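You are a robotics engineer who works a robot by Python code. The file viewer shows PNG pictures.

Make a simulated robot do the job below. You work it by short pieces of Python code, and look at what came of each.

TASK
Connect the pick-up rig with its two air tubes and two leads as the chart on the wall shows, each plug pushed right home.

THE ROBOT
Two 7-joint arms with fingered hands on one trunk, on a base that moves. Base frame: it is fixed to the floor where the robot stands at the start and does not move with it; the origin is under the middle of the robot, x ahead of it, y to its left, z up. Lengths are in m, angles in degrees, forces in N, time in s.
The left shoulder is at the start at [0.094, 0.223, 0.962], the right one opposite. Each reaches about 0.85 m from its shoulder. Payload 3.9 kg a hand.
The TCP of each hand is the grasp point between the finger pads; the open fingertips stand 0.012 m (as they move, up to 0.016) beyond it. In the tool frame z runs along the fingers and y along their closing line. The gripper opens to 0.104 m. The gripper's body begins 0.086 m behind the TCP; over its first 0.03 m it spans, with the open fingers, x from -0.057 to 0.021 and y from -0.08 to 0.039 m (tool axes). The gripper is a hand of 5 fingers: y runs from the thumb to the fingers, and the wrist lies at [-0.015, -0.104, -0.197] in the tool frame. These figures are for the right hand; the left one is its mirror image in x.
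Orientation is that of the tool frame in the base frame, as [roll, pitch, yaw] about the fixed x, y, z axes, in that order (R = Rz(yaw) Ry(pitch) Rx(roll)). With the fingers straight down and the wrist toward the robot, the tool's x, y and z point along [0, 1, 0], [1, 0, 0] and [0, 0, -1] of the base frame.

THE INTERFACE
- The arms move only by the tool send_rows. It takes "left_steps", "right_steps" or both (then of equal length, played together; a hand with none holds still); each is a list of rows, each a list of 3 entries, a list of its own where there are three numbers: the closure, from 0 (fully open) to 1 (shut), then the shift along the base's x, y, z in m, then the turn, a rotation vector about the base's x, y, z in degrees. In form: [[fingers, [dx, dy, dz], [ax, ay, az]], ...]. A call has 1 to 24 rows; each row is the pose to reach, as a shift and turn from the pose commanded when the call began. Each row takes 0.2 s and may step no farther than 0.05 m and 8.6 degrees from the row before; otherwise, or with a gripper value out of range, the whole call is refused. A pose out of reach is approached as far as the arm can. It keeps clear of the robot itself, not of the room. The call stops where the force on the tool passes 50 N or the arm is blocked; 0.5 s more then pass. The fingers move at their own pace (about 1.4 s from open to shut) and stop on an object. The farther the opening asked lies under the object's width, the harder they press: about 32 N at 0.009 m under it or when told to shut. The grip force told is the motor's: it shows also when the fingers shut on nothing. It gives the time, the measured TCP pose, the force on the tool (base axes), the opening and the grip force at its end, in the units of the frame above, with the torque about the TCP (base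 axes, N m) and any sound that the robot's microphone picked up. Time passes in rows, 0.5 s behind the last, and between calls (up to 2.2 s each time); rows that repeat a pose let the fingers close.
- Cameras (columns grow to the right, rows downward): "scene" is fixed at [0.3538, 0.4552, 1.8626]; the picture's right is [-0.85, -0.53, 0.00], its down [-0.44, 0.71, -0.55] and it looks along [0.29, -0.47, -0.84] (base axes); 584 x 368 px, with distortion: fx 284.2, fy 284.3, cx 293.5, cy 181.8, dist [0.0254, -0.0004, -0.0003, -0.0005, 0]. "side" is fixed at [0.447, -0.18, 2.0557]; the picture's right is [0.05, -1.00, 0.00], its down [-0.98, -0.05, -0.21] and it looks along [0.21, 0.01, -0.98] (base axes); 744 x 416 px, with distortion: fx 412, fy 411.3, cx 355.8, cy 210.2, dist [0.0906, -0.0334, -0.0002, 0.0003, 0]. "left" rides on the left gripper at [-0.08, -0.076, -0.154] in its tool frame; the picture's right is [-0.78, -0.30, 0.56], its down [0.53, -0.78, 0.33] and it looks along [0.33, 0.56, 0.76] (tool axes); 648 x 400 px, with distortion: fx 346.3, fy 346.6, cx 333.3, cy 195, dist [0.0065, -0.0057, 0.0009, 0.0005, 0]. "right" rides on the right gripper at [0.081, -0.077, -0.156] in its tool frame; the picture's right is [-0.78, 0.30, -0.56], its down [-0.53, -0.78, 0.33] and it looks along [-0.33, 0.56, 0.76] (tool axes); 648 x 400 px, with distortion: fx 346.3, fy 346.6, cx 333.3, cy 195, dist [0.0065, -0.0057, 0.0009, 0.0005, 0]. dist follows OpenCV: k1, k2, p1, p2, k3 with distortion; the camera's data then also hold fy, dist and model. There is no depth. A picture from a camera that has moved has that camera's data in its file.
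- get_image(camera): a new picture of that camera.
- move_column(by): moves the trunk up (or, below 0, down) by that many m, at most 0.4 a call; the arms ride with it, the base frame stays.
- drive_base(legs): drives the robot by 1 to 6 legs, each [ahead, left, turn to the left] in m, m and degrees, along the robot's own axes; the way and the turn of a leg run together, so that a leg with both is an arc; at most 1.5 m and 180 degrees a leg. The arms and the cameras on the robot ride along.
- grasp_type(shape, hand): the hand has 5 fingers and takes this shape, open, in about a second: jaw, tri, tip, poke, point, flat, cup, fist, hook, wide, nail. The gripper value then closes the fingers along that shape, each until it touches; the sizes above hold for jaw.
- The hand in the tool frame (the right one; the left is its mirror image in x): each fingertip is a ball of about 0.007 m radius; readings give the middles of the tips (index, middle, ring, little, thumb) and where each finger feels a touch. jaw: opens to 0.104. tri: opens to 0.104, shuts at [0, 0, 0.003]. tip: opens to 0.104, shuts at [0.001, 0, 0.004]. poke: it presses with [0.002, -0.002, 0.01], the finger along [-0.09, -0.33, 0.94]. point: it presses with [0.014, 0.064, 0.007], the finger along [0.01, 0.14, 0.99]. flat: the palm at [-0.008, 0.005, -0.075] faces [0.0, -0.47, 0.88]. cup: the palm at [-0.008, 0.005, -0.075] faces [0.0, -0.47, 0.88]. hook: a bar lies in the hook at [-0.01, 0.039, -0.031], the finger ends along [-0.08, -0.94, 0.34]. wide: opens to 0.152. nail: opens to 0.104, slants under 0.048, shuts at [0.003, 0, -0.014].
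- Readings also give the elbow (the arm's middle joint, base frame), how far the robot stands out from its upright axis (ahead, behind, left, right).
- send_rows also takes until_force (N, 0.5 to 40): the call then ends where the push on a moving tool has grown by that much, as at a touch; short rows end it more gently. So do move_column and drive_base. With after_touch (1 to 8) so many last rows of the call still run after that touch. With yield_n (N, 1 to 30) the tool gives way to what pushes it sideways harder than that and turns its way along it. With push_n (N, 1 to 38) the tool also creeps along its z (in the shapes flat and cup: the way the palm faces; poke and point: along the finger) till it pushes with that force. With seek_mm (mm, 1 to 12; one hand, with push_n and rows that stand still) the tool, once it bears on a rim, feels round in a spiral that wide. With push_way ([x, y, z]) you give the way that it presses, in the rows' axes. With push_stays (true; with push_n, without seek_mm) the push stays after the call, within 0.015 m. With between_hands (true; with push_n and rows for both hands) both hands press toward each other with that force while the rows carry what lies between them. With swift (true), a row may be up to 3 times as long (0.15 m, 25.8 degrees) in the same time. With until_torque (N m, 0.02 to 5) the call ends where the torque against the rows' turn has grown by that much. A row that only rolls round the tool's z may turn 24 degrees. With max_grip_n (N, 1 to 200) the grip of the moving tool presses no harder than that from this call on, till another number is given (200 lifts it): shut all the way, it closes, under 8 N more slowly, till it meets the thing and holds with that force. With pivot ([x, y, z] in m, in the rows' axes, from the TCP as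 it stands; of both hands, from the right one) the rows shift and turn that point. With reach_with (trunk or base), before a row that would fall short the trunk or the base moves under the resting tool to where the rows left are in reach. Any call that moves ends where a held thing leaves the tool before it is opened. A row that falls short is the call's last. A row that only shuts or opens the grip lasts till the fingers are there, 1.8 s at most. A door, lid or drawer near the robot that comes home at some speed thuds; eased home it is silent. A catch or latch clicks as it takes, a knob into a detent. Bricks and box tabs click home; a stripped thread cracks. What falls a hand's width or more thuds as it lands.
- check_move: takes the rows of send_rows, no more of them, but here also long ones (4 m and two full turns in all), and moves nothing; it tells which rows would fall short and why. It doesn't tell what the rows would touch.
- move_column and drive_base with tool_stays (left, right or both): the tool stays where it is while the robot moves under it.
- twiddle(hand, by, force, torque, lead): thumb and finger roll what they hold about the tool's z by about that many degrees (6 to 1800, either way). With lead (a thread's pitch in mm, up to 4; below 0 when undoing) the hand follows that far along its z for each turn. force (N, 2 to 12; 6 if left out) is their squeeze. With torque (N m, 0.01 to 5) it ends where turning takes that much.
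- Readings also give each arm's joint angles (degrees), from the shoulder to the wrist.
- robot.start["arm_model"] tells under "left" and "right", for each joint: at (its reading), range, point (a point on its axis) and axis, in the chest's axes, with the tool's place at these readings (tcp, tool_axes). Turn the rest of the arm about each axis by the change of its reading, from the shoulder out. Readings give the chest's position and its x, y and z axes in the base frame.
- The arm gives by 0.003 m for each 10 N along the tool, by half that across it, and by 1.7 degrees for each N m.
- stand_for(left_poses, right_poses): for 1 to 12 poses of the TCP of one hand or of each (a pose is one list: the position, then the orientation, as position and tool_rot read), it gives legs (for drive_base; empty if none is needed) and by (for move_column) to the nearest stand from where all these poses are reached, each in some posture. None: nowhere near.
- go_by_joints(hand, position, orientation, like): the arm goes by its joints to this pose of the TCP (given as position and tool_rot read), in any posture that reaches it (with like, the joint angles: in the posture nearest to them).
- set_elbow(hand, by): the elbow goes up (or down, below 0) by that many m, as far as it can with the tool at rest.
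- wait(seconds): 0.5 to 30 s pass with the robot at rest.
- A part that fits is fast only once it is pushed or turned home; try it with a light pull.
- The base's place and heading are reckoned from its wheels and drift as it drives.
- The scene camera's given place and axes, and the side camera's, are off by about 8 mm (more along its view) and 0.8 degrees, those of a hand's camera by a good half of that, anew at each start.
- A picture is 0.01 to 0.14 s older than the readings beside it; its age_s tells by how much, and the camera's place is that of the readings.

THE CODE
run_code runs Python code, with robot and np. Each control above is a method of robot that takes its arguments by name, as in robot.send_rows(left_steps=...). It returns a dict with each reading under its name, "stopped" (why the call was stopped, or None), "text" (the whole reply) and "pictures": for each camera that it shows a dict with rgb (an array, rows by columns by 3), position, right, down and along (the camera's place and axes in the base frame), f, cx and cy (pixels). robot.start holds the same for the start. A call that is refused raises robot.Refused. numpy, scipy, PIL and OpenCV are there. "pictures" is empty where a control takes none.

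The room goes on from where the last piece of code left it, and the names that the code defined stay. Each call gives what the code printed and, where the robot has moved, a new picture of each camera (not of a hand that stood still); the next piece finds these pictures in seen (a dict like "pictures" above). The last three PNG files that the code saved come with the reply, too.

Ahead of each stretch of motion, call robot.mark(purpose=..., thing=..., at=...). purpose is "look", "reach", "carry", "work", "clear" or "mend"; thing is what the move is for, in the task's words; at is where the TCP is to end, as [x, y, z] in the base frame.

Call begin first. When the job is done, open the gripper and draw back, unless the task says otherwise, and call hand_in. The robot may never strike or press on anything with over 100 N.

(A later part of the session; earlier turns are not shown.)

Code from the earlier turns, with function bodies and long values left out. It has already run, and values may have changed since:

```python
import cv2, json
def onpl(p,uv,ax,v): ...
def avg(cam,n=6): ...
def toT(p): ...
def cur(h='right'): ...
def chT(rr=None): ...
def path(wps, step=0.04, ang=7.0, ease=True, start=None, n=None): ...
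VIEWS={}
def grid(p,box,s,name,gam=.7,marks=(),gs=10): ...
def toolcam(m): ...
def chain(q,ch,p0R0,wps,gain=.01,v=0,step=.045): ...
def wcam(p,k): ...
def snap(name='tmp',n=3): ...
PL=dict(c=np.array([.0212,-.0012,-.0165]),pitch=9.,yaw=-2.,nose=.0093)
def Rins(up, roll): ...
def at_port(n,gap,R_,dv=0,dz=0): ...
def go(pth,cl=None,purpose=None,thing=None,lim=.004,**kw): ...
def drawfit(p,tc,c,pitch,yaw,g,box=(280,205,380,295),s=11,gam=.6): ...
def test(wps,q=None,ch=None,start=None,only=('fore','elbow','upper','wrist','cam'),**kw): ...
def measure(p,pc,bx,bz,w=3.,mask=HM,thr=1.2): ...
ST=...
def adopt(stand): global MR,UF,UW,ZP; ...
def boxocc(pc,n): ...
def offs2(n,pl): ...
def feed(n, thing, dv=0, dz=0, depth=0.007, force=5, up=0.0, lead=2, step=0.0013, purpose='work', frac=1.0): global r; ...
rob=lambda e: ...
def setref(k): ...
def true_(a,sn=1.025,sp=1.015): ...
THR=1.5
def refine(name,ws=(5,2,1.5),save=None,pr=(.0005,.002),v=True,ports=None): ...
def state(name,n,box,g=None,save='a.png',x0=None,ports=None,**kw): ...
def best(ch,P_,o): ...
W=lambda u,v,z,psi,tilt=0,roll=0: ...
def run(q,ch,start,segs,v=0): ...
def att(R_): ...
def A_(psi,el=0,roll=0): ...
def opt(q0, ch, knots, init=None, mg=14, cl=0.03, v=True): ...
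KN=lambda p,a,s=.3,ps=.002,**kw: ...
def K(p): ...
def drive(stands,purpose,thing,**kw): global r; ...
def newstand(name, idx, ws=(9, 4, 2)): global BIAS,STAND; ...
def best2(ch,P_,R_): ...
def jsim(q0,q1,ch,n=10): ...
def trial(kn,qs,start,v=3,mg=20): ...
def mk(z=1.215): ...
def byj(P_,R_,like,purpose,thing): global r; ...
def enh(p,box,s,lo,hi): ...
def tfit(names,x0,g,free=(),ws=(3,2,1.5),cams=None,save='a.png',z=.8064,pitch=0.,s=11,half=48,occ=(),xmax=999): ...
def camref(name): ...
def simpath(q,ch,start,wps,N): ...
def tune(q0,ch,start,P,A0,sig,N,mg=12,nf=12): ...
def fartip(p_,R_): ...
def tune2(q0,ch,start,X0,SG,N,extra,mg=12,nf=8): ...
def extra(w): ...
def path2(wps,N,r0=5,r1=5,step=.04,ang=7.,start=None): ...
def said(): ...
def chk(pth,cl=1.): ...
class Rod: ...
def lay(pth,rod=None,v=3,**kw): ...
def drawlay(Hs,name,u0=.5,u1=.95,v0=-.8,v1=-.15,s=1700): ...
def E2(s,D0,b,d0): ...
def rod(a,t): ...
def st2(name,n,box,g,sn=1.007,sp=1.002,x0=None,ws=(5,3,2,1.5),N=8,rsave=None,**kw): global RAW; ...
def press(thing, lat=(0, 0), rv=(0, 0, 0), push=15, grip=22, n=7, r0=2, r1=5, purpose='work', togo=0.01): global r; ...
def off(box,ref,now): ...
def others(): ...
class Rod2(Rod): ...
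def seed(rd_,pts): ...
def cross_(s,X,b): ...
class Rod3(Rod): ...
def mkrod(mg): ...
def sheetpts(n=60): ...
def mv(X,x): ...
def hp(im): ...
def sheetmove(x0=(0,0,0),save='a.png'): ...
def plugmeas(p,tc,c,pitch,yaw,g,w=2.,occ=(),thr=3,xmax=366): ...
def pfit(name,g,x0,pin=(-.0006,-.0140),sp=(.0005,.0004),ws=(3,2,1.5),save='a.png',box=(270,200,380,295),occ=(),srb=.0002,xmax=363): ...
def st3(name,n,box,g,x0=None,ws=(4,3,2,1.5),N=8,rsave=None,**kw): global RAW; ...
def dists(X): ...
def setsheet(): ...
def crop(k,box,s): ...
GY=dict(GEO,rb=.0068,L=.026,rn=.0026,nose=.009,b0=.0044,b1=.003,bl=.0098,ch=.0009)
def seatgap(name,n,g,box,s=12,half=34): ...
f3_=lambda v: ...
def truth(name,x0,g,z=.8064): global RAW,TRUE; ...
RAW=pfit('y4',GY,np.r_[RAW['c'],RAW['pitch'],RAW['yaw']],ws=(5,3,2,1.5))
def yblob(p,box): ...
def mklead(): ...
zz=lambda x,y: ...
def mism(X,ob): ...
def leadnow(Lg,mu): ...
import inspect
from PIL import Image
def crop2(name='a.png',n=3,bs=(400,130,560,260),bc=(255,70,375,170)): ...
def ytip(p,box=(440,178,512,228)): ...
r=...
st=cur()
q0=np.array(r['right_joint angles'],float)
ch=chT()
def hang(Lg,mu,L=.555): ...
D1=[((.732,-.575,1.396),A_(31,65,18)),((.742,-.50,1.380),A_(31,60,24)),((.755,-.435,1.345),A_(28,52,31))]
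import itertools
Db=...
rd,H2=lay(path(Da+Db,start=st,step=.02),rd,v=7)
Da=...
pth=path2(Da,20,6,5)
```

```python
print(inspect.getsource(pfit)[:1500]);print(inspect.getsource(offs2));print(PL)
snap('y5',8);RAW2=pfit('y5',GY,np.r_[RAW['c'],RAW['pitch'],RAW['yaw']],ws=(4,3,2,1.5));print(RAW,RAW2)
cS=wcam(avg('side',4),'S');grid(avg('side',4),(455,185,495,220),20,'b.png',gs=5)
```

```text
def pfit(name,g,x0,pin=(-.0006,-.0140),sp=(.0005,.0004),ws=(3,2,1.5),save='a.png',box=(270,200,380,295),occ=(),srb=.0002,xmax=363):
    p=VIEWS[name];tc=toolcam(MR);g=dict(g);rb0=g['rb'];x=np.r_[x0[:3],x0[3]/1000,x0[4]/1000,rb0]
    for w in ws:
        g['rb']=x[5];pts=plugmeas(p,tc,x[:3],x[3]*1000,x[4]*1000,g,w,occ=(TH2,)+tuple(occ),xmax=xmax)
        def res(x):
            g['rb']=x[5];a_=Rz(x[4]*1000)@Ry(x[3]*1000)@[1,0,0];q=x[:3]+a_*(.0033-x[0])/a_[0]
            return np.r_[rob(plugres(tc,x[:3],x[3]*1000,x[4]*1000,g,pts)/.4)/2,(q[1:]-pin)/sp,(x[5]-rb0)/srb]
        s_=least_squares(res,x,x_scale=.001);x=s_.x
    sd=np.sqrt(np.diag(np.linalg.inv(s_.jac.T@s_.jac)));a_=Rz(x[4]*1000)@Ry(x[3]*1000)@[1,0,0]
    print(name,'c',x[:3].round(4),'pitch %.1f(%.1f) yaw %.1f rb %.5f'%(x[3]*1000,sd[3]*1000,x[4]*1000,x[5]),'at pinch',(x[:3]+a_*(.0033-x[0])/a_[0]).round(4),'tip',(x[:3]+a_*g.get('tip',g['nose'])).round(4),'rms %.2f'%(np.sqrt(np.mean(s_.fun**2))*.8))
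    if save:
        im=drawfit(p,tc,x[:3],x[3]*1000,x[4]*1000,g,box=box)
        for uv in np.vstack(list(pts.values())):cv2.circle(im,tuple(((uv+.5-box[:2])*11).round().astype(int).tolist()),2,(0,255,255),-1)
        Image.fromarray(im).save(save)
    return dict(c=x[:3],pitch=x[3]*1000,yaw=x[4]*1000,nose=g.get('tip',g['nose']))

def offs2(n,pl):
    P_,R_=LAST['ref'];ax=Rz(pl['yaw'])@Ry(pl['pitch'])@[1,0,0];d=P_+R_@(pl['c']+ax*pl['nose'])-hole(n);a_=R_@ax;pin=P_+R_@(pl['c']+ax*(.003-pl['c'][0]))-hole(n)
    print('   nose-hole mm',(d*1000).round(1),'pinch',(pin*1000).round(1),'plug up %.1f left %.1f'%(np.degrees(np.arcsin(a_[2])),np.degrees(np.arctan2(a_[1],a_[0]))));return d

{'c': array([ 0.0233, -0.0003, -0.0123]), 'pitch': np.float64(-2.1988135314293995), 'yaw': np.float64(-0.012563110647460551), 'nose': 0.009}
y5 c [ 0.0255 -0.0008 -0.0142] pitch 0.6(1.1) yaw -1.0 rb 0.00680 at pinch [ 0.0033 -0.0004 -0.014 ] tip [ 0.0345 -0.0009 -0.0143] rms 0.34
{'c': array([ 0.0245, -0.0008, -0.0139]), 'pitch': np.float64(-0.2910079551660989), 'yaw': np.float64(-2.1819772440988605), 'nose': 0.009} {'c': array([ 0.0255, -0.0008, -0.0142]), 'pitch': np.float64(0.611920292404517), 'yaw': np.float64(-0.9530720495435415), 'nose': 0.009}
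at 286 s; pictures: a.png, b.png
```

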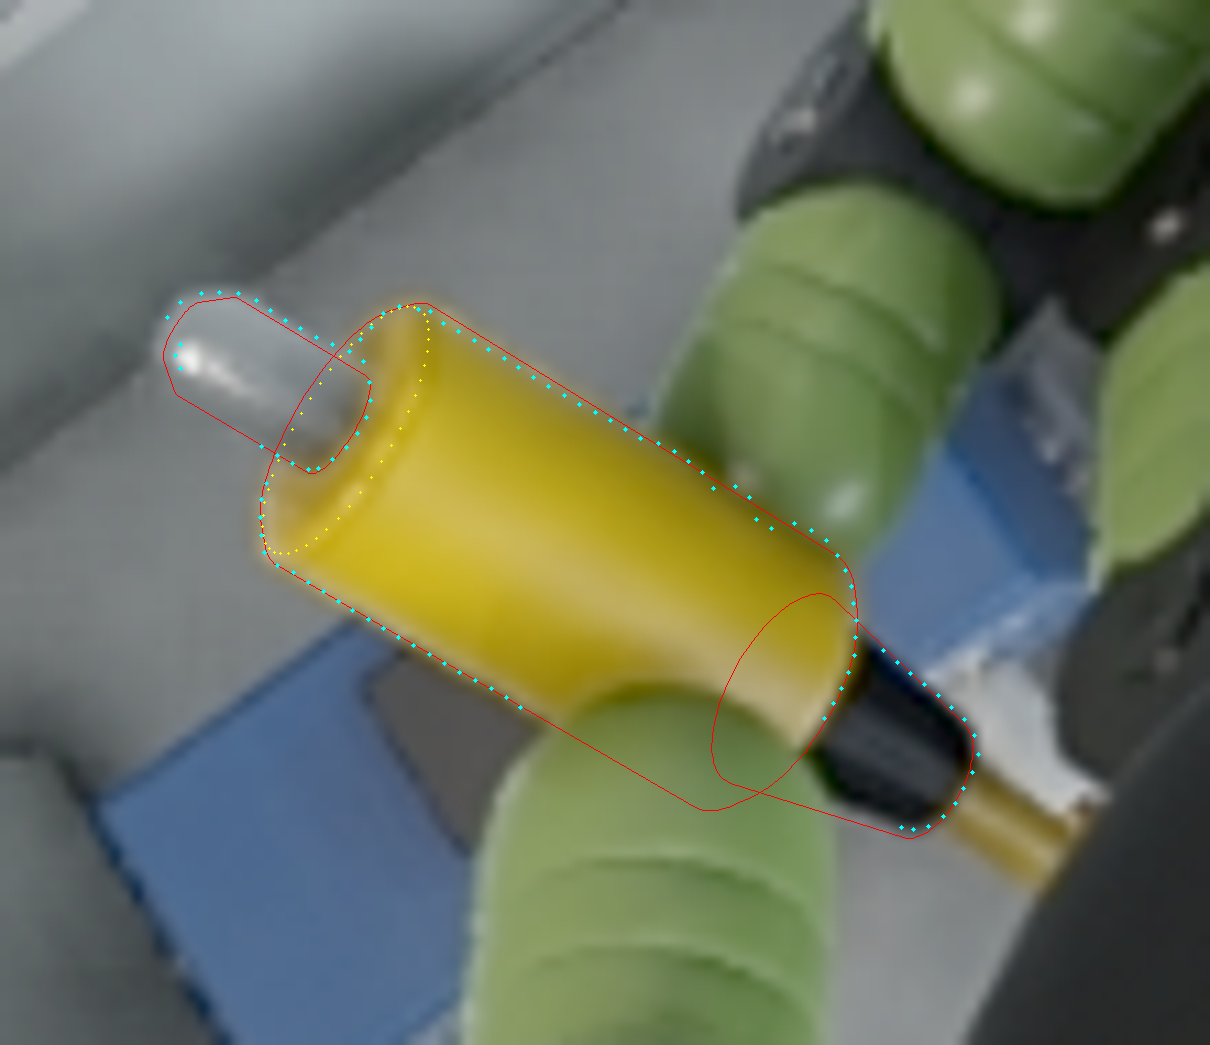

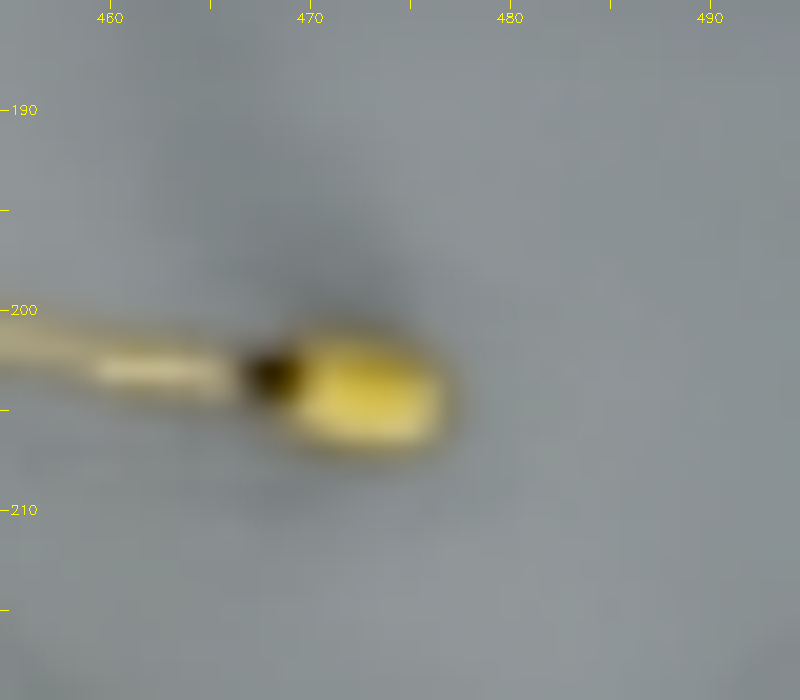

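```python
print(GY,onpl(cS,(476.8,204.8),2,.807),onpl(cS,(467,203),2,.807))
RAW=RAW2;PL.update(RAW);st=cur();q0=np.array(r['right_joint angles'],float);ch=chT();Rv=Rins(0,6)
Db=[((.795,-.28,1.10),A_(2,8,36)),((.785,-.19,.975),A_(-6,2,28)),((.764,-.178,.895),A_(-10,2,19)),((.754,-.23,.852),A_(-6,1,11)),(at_port('VC',.013,Rv),Rv)]
print(chain(q0,ch,st,Db));test(Db);pth=path2(Db,24,4,6);chk(pth);print([(p_.round(3).tolist()) for p_,_ in pth[::2]])
```

```text
{'rb': 0.00705, 'L': 0.0261, 'rn': 0.00253, 'nose': 0.0085, 'b0': 0.005, 'b1': 0.0031, 'bl': 0.0097, 'ch': 0.0009, 'tip': 0.009} [ 0.7055 -0.596   0.807 ] [ 0.7115 -0.5664  0.807 ]
(array([  45.6213,   63.501 ,  -79.6665,  108.9497, -114.8434,   99.818 ,    6.054 ]), (0.028, 'wrist', 'sheet'), 6, np.float64(0.0))
   rows 16 q [  45.   63.  -79.  109. -115.  100.    6.] el [ 0.76 -0.48  1.15] (0.028, 'wrist', 'sheet') (0.028, 'hand', 'valve') miss 0.000
   max step 0.032 turn 4.9
   check: every row is in reach
right fingertips at the last pose, as now bent (base frame): [[0.781, -0.24, 0.837], [0.768, -0.233, 0.883], [0.752, -0.232, 0.891], [0.74, -0.231, 0.895], [0.779, -0.218, 0.841]]
[[0.776, -0.392, 1.272], [0.781, -0.376, 1.247], [0.788, -0.346, 1.199], [0.793, -0.313, 1.149], [0.795, -0.279, 1.099], [0.793, -0.239, 1.051], [0.788, -0.202, 1.003], [0.779, -0.184, 0.948], [0.763, -0.179, 0.891], [0.754, -0.225, 0.855], [0.756, -0.26, 0.835], [0.759, -0.279, 0.827]]
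at 286 s; pictures: scene, side
```

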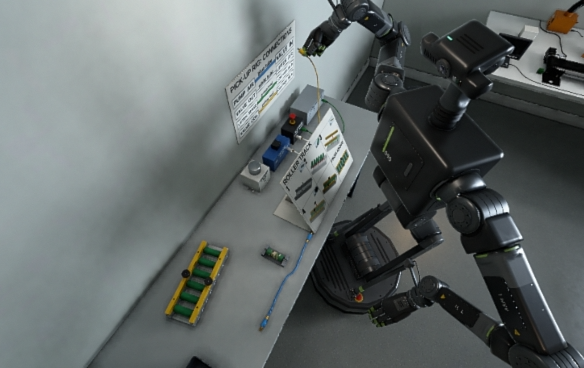

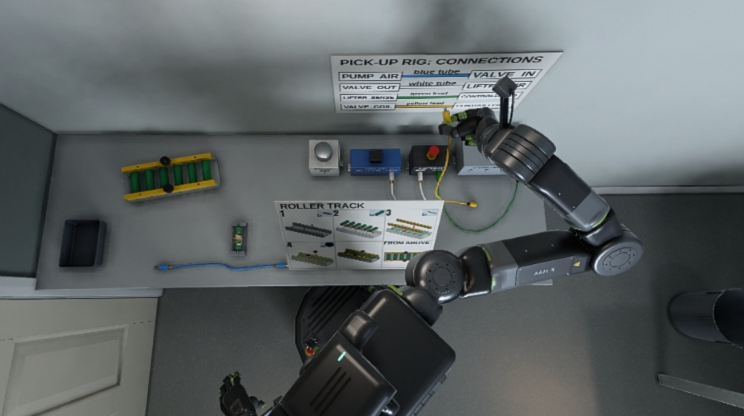

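```python
go(pth,[1.]*len(pth),'carry','yellow lead')
d=st3('y6','VC','valve',GY,rsave='b.png');crop2('c.png',bs=(340,120,540,260))
```

```text
t 290.9 stopped None | pos [0.7796, -0.2281, 0.8235] T [ 0.7632 -0.278   0.8235] rot [-174.2, 0.6, 2.7] F [0.6, 0.3, -0.5] w 0.0078 14.1 q [49.6, 63.9, -85.1, 108.7, -113.8, 97.4, 6.8] el [0.7933, -0.4177, 1.1627] chest [0.2962, -0.2214, 1.2651]
    right_touch : [[0.0026, 0.006, -0.0132], None, None, None, [0.0037, -0.007, -0.0135]]
    right joints allow a turn about the tool's z of : [180.0, -70.0]
   now [ 0.7641 -0.2814  0.8235] aim [ 0.7596 -0.2809  0.8256] elbow [ 0.76 -0.47  1.16] (0.042, 'wrist', 'sheet')
y6 TCP [ 0.7633 -0.2808  0.8249] vs readings [-0.4  0.8  1. ] sd [0.1 0.1 0.2] rot [-0.08 -0.07 -0.12] [('v001', 10, 0.0), ('v011', 8, -0.1), ('v111', 6, 0.2)] {}
y6 c [ 0.0258 -0.0002 -0.0145] pitch 1.4(1.1) yaw 0.1 rb 0.00657 at pinch [ 0.0033 -0.0003 -0.014 ] tip [ 0.0348 -0.0002 -0.0147] rms 0.33
   nose-hole mm [-9.  -0.7 -0.2] pinch [-40.8   0.   -0.7] plug up 0.8 left -1.4
at 291 s; pictures: scene, right, side, b.png, a.png, c.png
```

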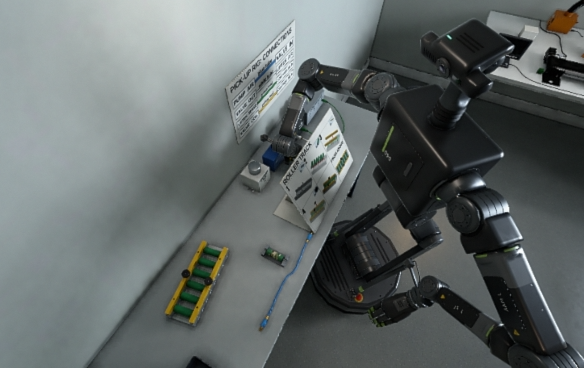

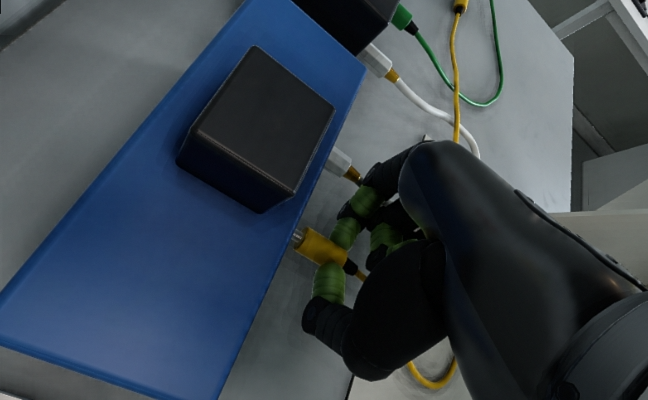

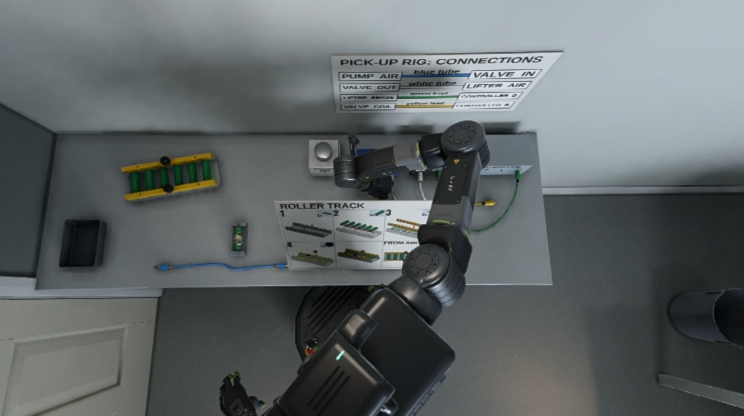

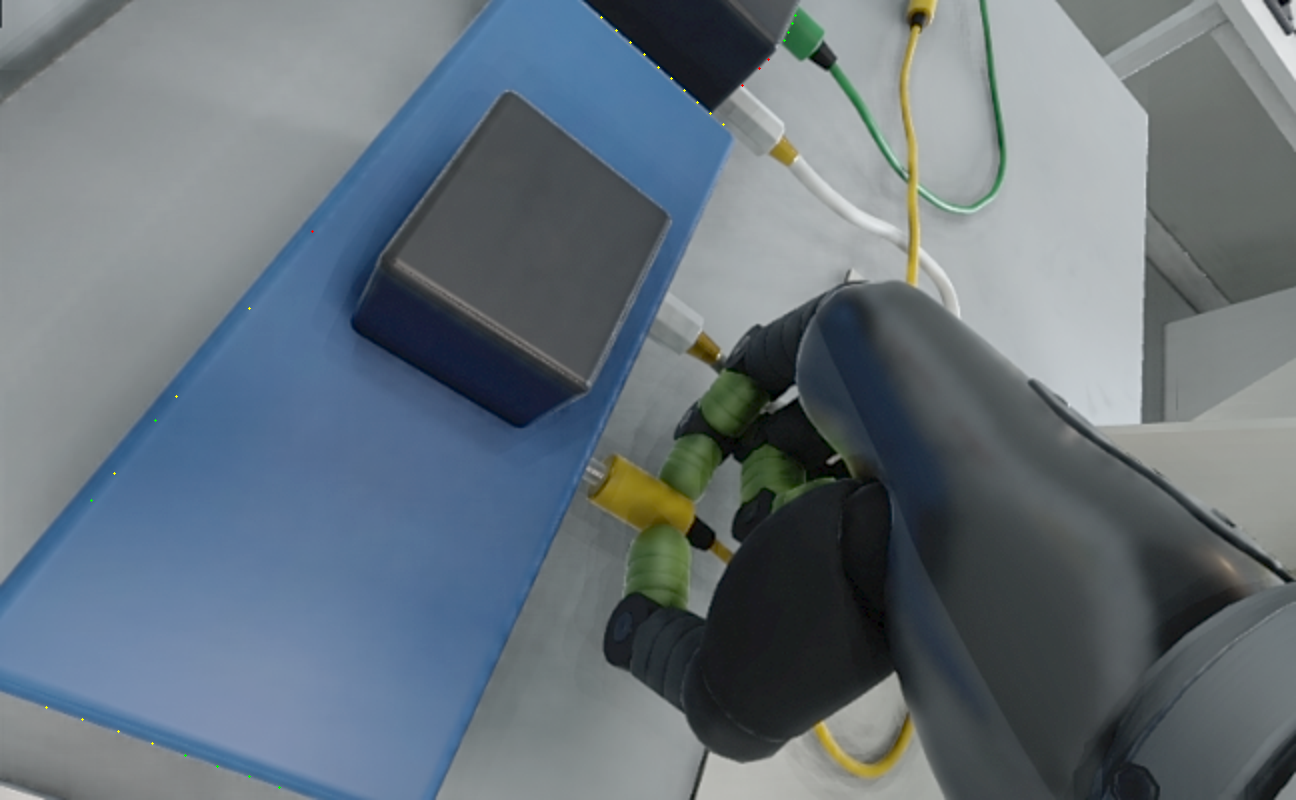

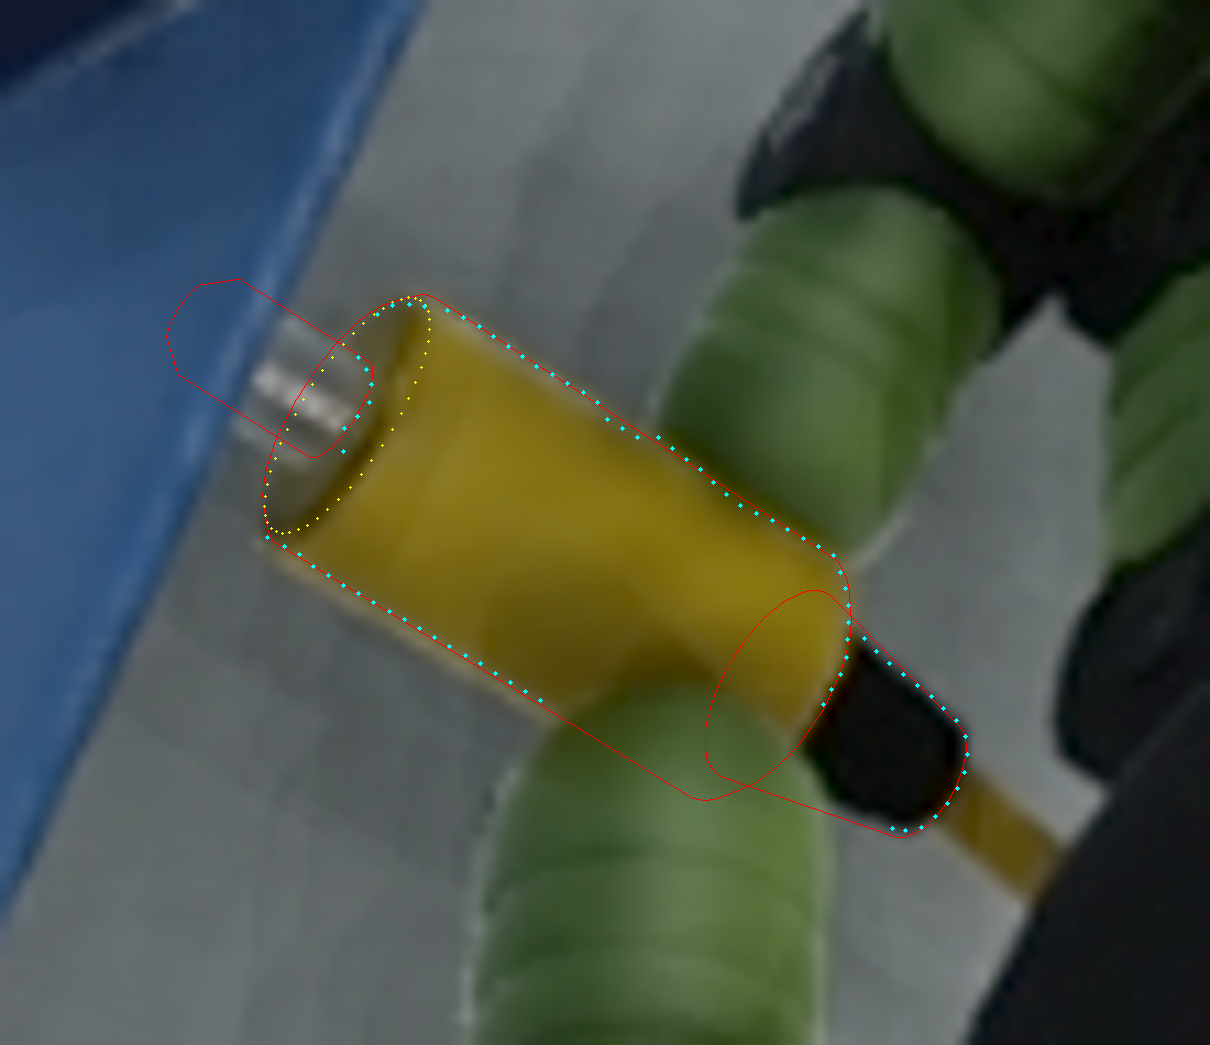

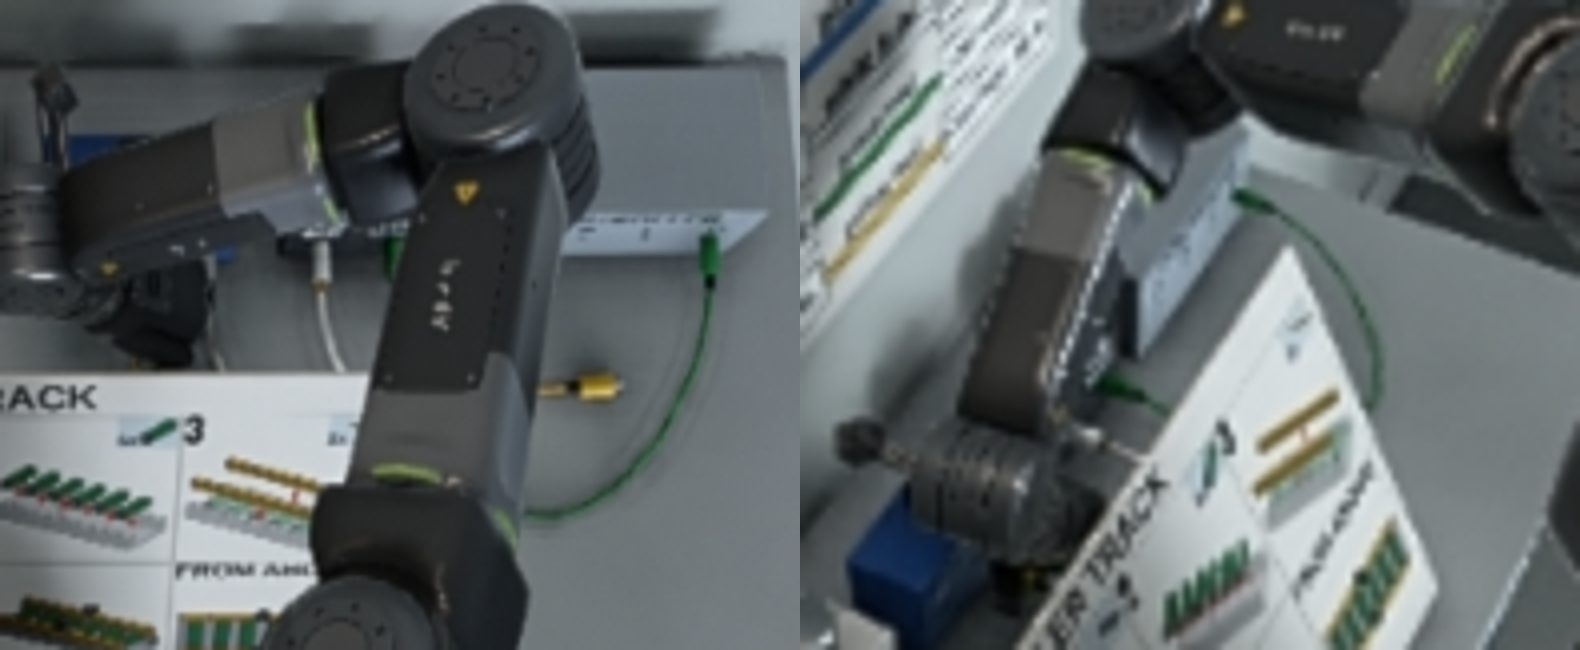

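```python
for k,p in list(VIEWS.items())[-32:]:
    if 'ref' in p:
        Pr=toT(p['r']['right_position']);print(k,p['r']['time'],p['ref'][0].round(4),((p['ref'][0]-Pr)*1000).round(1),att(p['ref'][1]))
def yel(p):
    im=p['rgb'].astype(float);return ((im[...,0]+im[...,1])/2-im[...,2])/(im.sum(2)/3+15)
ims=[]
for k in('y5','y6'):
    y=yel(VIEWS[k])[215:290,280:370];ims.append(cv2.resize(np.clip(y*200+40,0,255).astype(np.uint8),None,fx=12,fy=12,interpolation=cv2.INTER_CUBIC))
Image.fromarray(np.dstack([ims[0],ims[1],ims[1]])).save('a.png')
```

```text
p1 160.6 [ 0.6954 -0.068   1.1245] [-0.1 -0.   0.6] [55, 6, 42]
p2 163.6 [0.6624 0.0688 0.9152] [ 0.4 -0.1 -1. ] [68, 3, 4]
p3 163.6 [0.6623 0.0688 0.9152] [ 0.4 -0.1 -1. ] [68, 3, 4]
w8 194.9 [ 0.7675 -0.3321  0.8448] [ 0.2  0.6 -0.4] [0, 0, 8]
w9 200.5 [ 0.7635 -0.3276  0.7934] [ 0.   0.5 -0.6] [0, 3, 1]
w10 202.6 [ 0.7586 -0.3315  0.8215] [-0.1  0.8 -0. ] [-12, -3, 8]
w11 205.2 [ 0.7722 -0.3306  0.8239] [-0.1 -0.1  0.3] [-10, -3, 8]
w12 206.9 [ 0.78   -0.3307  0.8254] [-1.9 -0.5 -0.2] [-7, -2, 8]
w13 208.4 [ 0.7845 -0.3305  0.8251] [-0.7  0.6  0.5] [-7, -2, 8]
w14 209.6 [ 0.7808 -0.3299  0.8252] [-1.3  0.7  0.2] [-7, -1, 8]
w15 212.8 [ 0.7706 -0.3508  0.8795] [-0.3 -1.6  0.4] [-11, 0, 8]
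w18 224.7 [ 0.7586 -0.4179  0.8255] [-0.2 -0.6 -0.3] [-8, 0, 5]
w19 228.7 [ 0.7627 -0.4193  0.8253] [-1.3 -0.1 -0. ] [3, 1, 5]
w20 231.4 [ 0.7741 -0.4192  0.8257] [-0.4  0.1  0.5] [0, 0, 5]
w21 233.4 [ 0.7853 -0.4185  0.8255] [0.2 0.6 0.4] [0, -1, 5]
w22 234.5 [ 0.782  -0.4179  0.8261] [-0.1 -0.1  1.1] [0, 0, 5]
w23 237.6 [ 0.7739 -0.3999  0.8922] [ 0.9  0.  -0.2] [1, 0, 7]
y1 242.4 [0.8971 0.0541 0.8092] [ 0.1 -0.2 -0.1] [90, 2, -3]
y6 290.9 [ 0.7633 -0.2808  0.8249] [-0.8  0.6  1.4] [-1, -1, 6]
at 291 s; pictures: a.png
```

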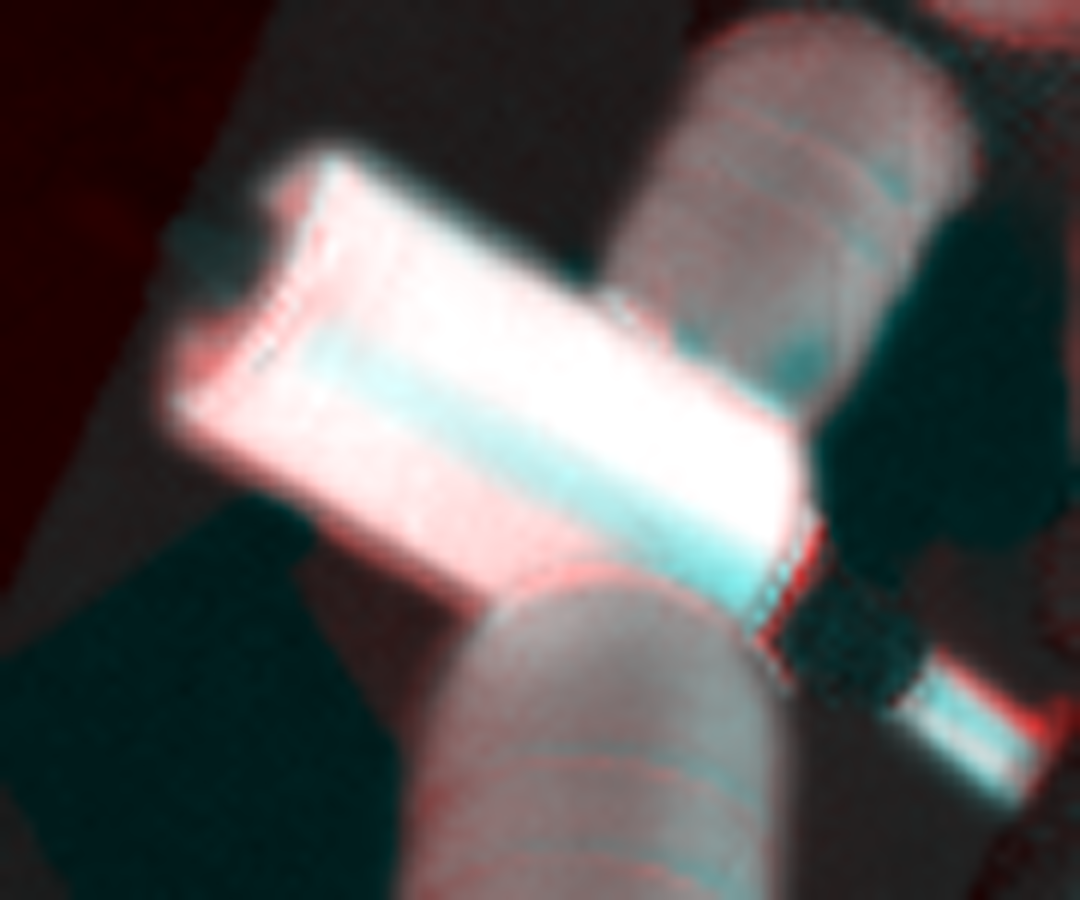

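```python
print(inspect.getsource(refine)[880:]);print(THR)
for k in('w11','y6'):
    p=VIEWS[k];ob=measure(p,p['pc'],ST['bx'],ST['bz'],w=2,thr=THR);print(k,[(o[0],len(o[1])) for o in ob])
    ob=measure(p,p['pc'],ST['bx'],ST['bz'],w=4,thr=1.2,mask=None);print(k,[(o[0],len(o[1]),round(o[1][:,-1].mean(),1)) for o in ob])
print(ST['bx'],ST['bz'])
```

```text
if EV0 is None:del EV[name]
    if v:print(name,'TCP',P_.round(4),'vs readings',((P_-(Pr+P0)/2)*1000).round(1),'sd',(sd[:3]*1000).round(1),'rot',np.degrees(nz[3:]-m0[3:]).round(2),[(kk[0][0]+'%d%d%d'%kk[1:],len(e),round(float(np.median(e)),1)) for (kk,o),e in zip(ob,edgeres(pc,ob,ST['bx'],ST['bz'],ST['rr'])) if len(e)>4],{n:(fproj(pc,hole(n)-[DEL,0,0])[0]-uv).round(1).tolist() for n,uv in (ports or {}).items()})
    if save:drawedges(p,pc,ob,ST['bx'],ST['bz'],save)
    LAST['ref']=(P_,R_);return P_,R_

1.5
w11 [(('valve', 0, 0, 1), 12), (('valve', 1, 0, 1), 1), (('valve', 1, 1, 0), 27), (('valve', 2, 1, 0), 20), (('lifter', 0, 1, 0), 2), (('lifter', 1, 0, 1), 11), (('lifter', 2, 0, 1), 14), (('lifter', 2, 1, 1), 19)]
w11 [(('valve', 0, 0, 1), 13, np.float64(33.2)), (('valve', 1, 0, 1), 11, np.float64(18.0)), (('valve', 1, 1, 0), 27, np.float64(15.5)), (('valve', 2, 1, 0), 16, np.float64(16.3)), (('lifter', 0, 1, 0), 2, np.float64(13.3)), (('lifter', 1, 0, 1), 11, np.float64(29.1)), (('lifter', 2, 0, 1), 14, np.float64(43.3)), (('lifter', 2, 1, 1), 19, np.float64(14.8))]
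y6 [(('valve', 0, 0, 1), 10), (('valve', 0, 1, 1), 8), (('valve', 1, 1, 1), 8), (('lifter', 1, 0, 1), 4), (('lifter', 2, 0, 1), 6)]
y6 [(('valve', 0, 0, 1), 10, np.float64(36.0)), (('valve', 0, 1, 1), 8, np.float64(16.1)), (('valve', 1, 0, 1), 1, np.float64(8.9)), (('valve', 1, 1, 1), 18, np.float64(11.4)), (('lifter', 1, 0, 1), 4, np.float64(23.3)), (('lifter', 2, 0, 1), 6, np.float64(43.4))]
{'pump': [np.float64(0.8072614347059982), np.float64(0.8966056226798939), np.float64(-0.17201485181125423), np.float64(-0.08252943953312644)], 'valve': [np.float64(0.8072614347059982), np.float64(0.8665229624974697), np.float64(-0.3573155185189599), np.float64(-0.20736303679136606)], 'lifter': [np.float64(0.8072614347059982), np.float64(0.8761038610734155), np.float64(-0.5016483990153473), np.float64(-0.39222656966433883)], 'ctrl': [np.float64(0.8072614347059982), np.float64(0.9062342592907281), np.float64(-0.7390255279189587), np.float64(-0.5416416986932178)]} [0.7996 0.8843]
at 291 s; pictures: none, as the robot has not moved
```

```python
print(ST['rr'])
for k in('w11','w10','y6'):
    old=VIEWS[k]['ref'][0].copy();VIEWS[k+'b']=dict(VIEWS[k]);refine(k+'b',ws=(8,8),save='a.png');print('   change mm',((VIEWS[k+'b']['ref'][0]-old)*1000).round(1))
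```

```text
0.0026883820776291006
w11b TCP [ 0.7723 -0.3307  0.8237] vs readings [-0.2  0.2 -0.1] sd [0.1 0.2 0.3] rot [0.01 0.03 0.13] [('v001', 13, -0.0), ('v110', 27, 6.5), ('v210', 20, -3.8), ('l101', 11, -0.9), ('l201', 14, -0.1), ('l211', 19, -0.2)] {}
   change mm [ 0.1 -0.1 -0.2]
w10b TCP [ 0.7586 -0.3315  0.8215] vs readings [-0.2  0.8  0.1] sd [0.1 0.1 0.2] rot [-0.03 -0.01  0.09] [('v001', 13, -0.1), ('v101', 8, 0.0), ('v111', 20, 0.1), ('l101', 10, -0.3), ('l201', 15, 0.0), ('l211', 16, -0.1)] {}
   change mm [ 0. -0.  0.]
y6b TCP [ 0.7621 -0.2812  0.8246] vs readings [-1.6  0.4  0.7] sd [0.1 0.1 0.2] rot [-0.11 -0.11  0.18] [('v001', 9, 0.3), ('v011', 8, -0.1), ('v101', 14, 0.1), ('v111', 13, -0.1), ('l201', 6, 0.1)] {}
   change mm [-1.2 -0.4 -0.2]
at 291 s; pictures: a.png
```

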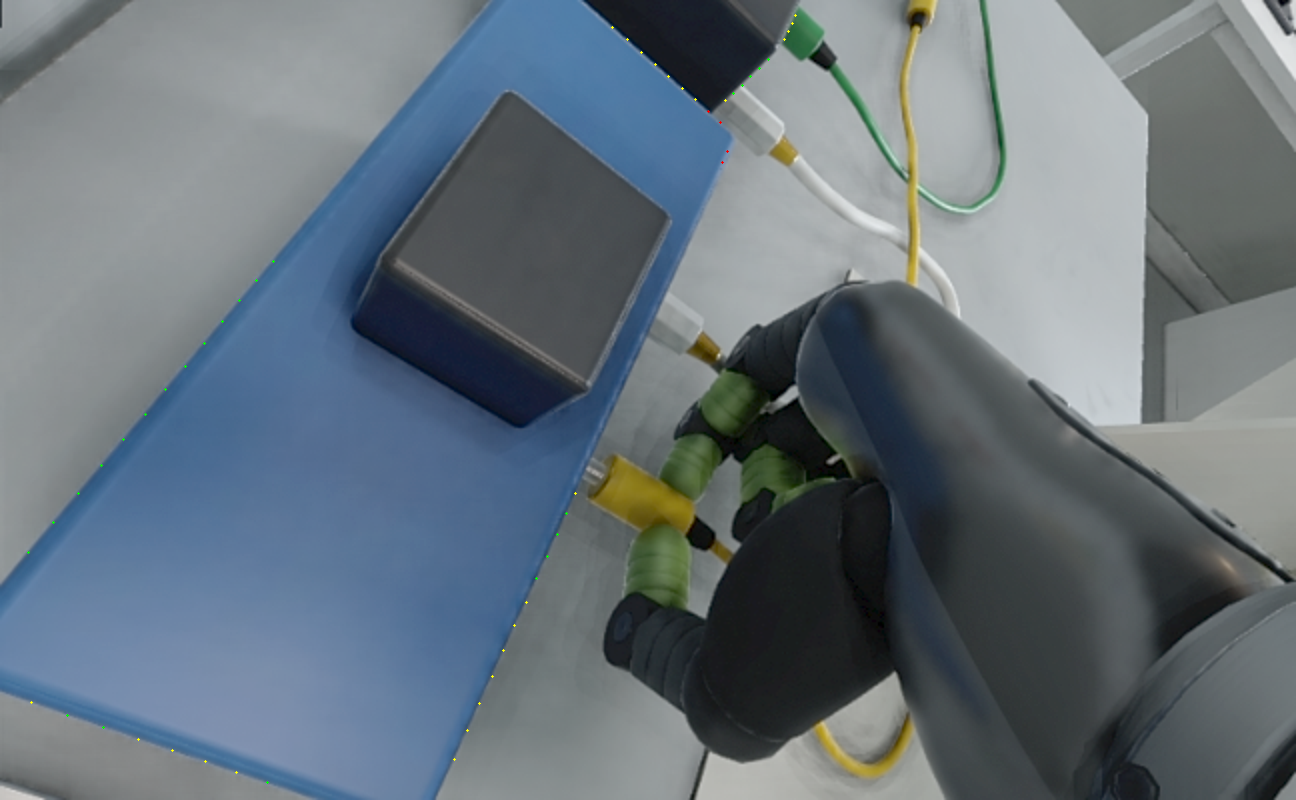

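```python
snap('y7',10);refine('y7',ws=(8,8));print(((VIEWS['y7']['ref'][0]-VIEWS['y6b']['ref'][0])*1000).round(1))
PL.update(c=np.array([.0255,-.0005,-.0143]),pitch=1.0,yaw=-.4);RAW=dict(PL);offs2('VC',PL)
im=drawfit(VIEWS['y7'],toolcam(MR),PL['c'],PL['pitch'],PL['yaw'],GY,box=(270,200,380,295));Image.fromarray(im).save('a.png')
```

```text
y7 TCP [ 0.7621 -0.2812  0.8246] vs readings [-1.7  0.4  0.7] sd [0.1 0.1 0.2] rot [-0.11 -0.12  0.18] [('v001', 9, 0.3), ('v011', 8, -0.1), ('v101', 14, 0.1), ('v111', 13, -0.1), ('l201', 6, 0.1)] {}
[-0. -0.  0.]
   nose-hole mm [-10.6  -0.6  -0.7] pinch [-42.1  -0.3  -1. ] plug up 0.6 left -0.6
at 291 s; pictures: a.png
```

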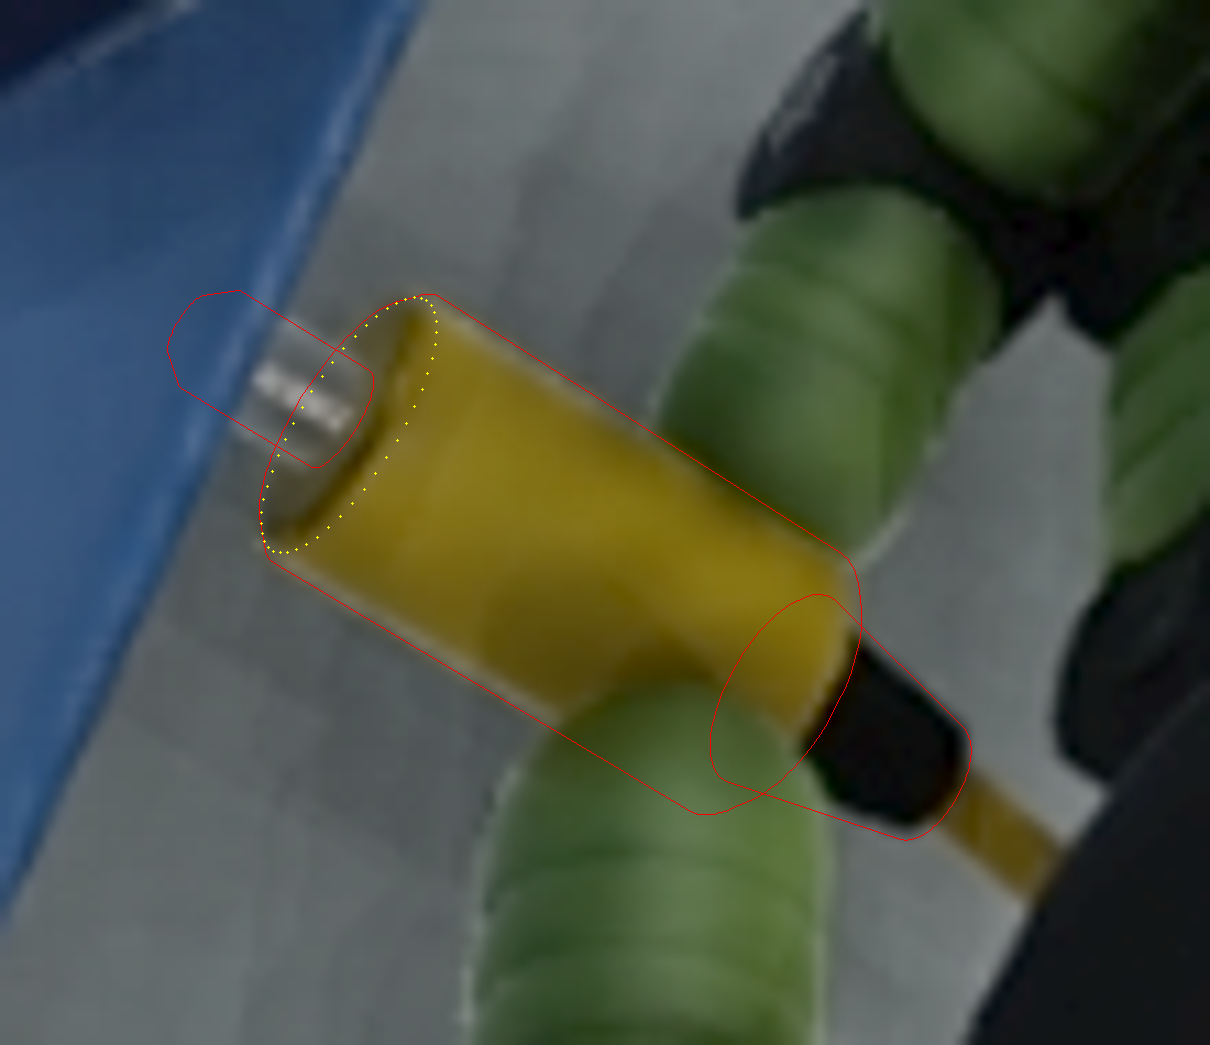

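```python
PL.update(pitch=.6,c=np.array([.0254,-.0005,-.0141]));RAW=dict(PL);offs2('VC',PL)
feed('VC','yellow lead',depth=.007,force=3,lead=3,step=.0015)
snap('y8',8);refine('y8',ws=(8,8));RAW=pfit('y8',GY,np.r_[PL['c'],PL['pitch'],PL['yaw']],occ=[boxocc(VIEWS['y8']['pc'],'valve')],ws=(3,2,1.5));offs2('VC',RAW);offs2('VC',PL)
```

```text
nose-hole mm [-10.7  -0.6  -0.9] pinch [-42.1  -0.3  -1. ] plug up 0.2 left -0.6
   rows 2 q [  50.   63.  -85.  105. -114.   97.    3.] el [ 0.76 -0.47  1.16] (0.052, 'wrist', 'sheet') (0.007, 'hand', 'valve') miss 0.000
t 293.1 stopped stopped in row 8 (right hand): the force on the tool changed by as much as was asked; the commanded pose now lies on the row's line, as far along as the tool got | pos [0.7892, -0.2262, 0.8244] T [ 0.7729 -0.2767  0.8244] rot [-174.4, 1.0, 3.2] F [-1.1, 0.2, -0.1] w 0.0078 13.8 q [50.2, 63.7, -84.8, 106.5, -113.5, 97.6, 4.2] el [0.7949, -0.4152, 1.165] chest [0.2959, -0.2214, 1.2651]
    right_touch : [[0.0034, 0.0058, -0.0135], None, None, None, [0.0036, -0.0072, -0.014]]
    right joints allow a turn about the tool's z of : [180.0, -70.0]
    stopped in row 8 (right hand) : the force on the tool changed by as much as was asked; the commanded pose now lies on the row's line, as far along as the tool got
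   rows 9 F table [-1.1  0.3 -0.1] []
y8 TCP [ 0.773  -0.28    0.8254] vs readings [-0.9  0.2  0.8] sd [0.1 0.1 0.2] rot [-0.09 -0.08  0.06] [('v001', 12, 0.1), ('v011', 8, -0.0), ('v101', 10, -0.0), ('v111', 35, -0.2), ('l101', 8, -0.1), ('l201', 6, -0.2), ('l211', 7, -5.4)] {}
y8 c [ 0.0257 -0.0006 -0.0142] pitch 0.5(1.8) yaw 0.1 rb 0.00694 at pinch [ 0.0033 -0.0006 -0.014 ] tip [ 0.0347 -0.0005 -0.0143] rms 0.23
   nose-hole mm [ 0.7  0.8 -0.4] pinch [-31.    1.2  -0.2] plug up -0.4 left -0.7
   nose-hole mm [ 0.4  0.9 -0.5] pinch [-31.    1.   -0.3] plug up -0.3 left -0.2
at 293 s; pictures: scene, right, side, a.png
```

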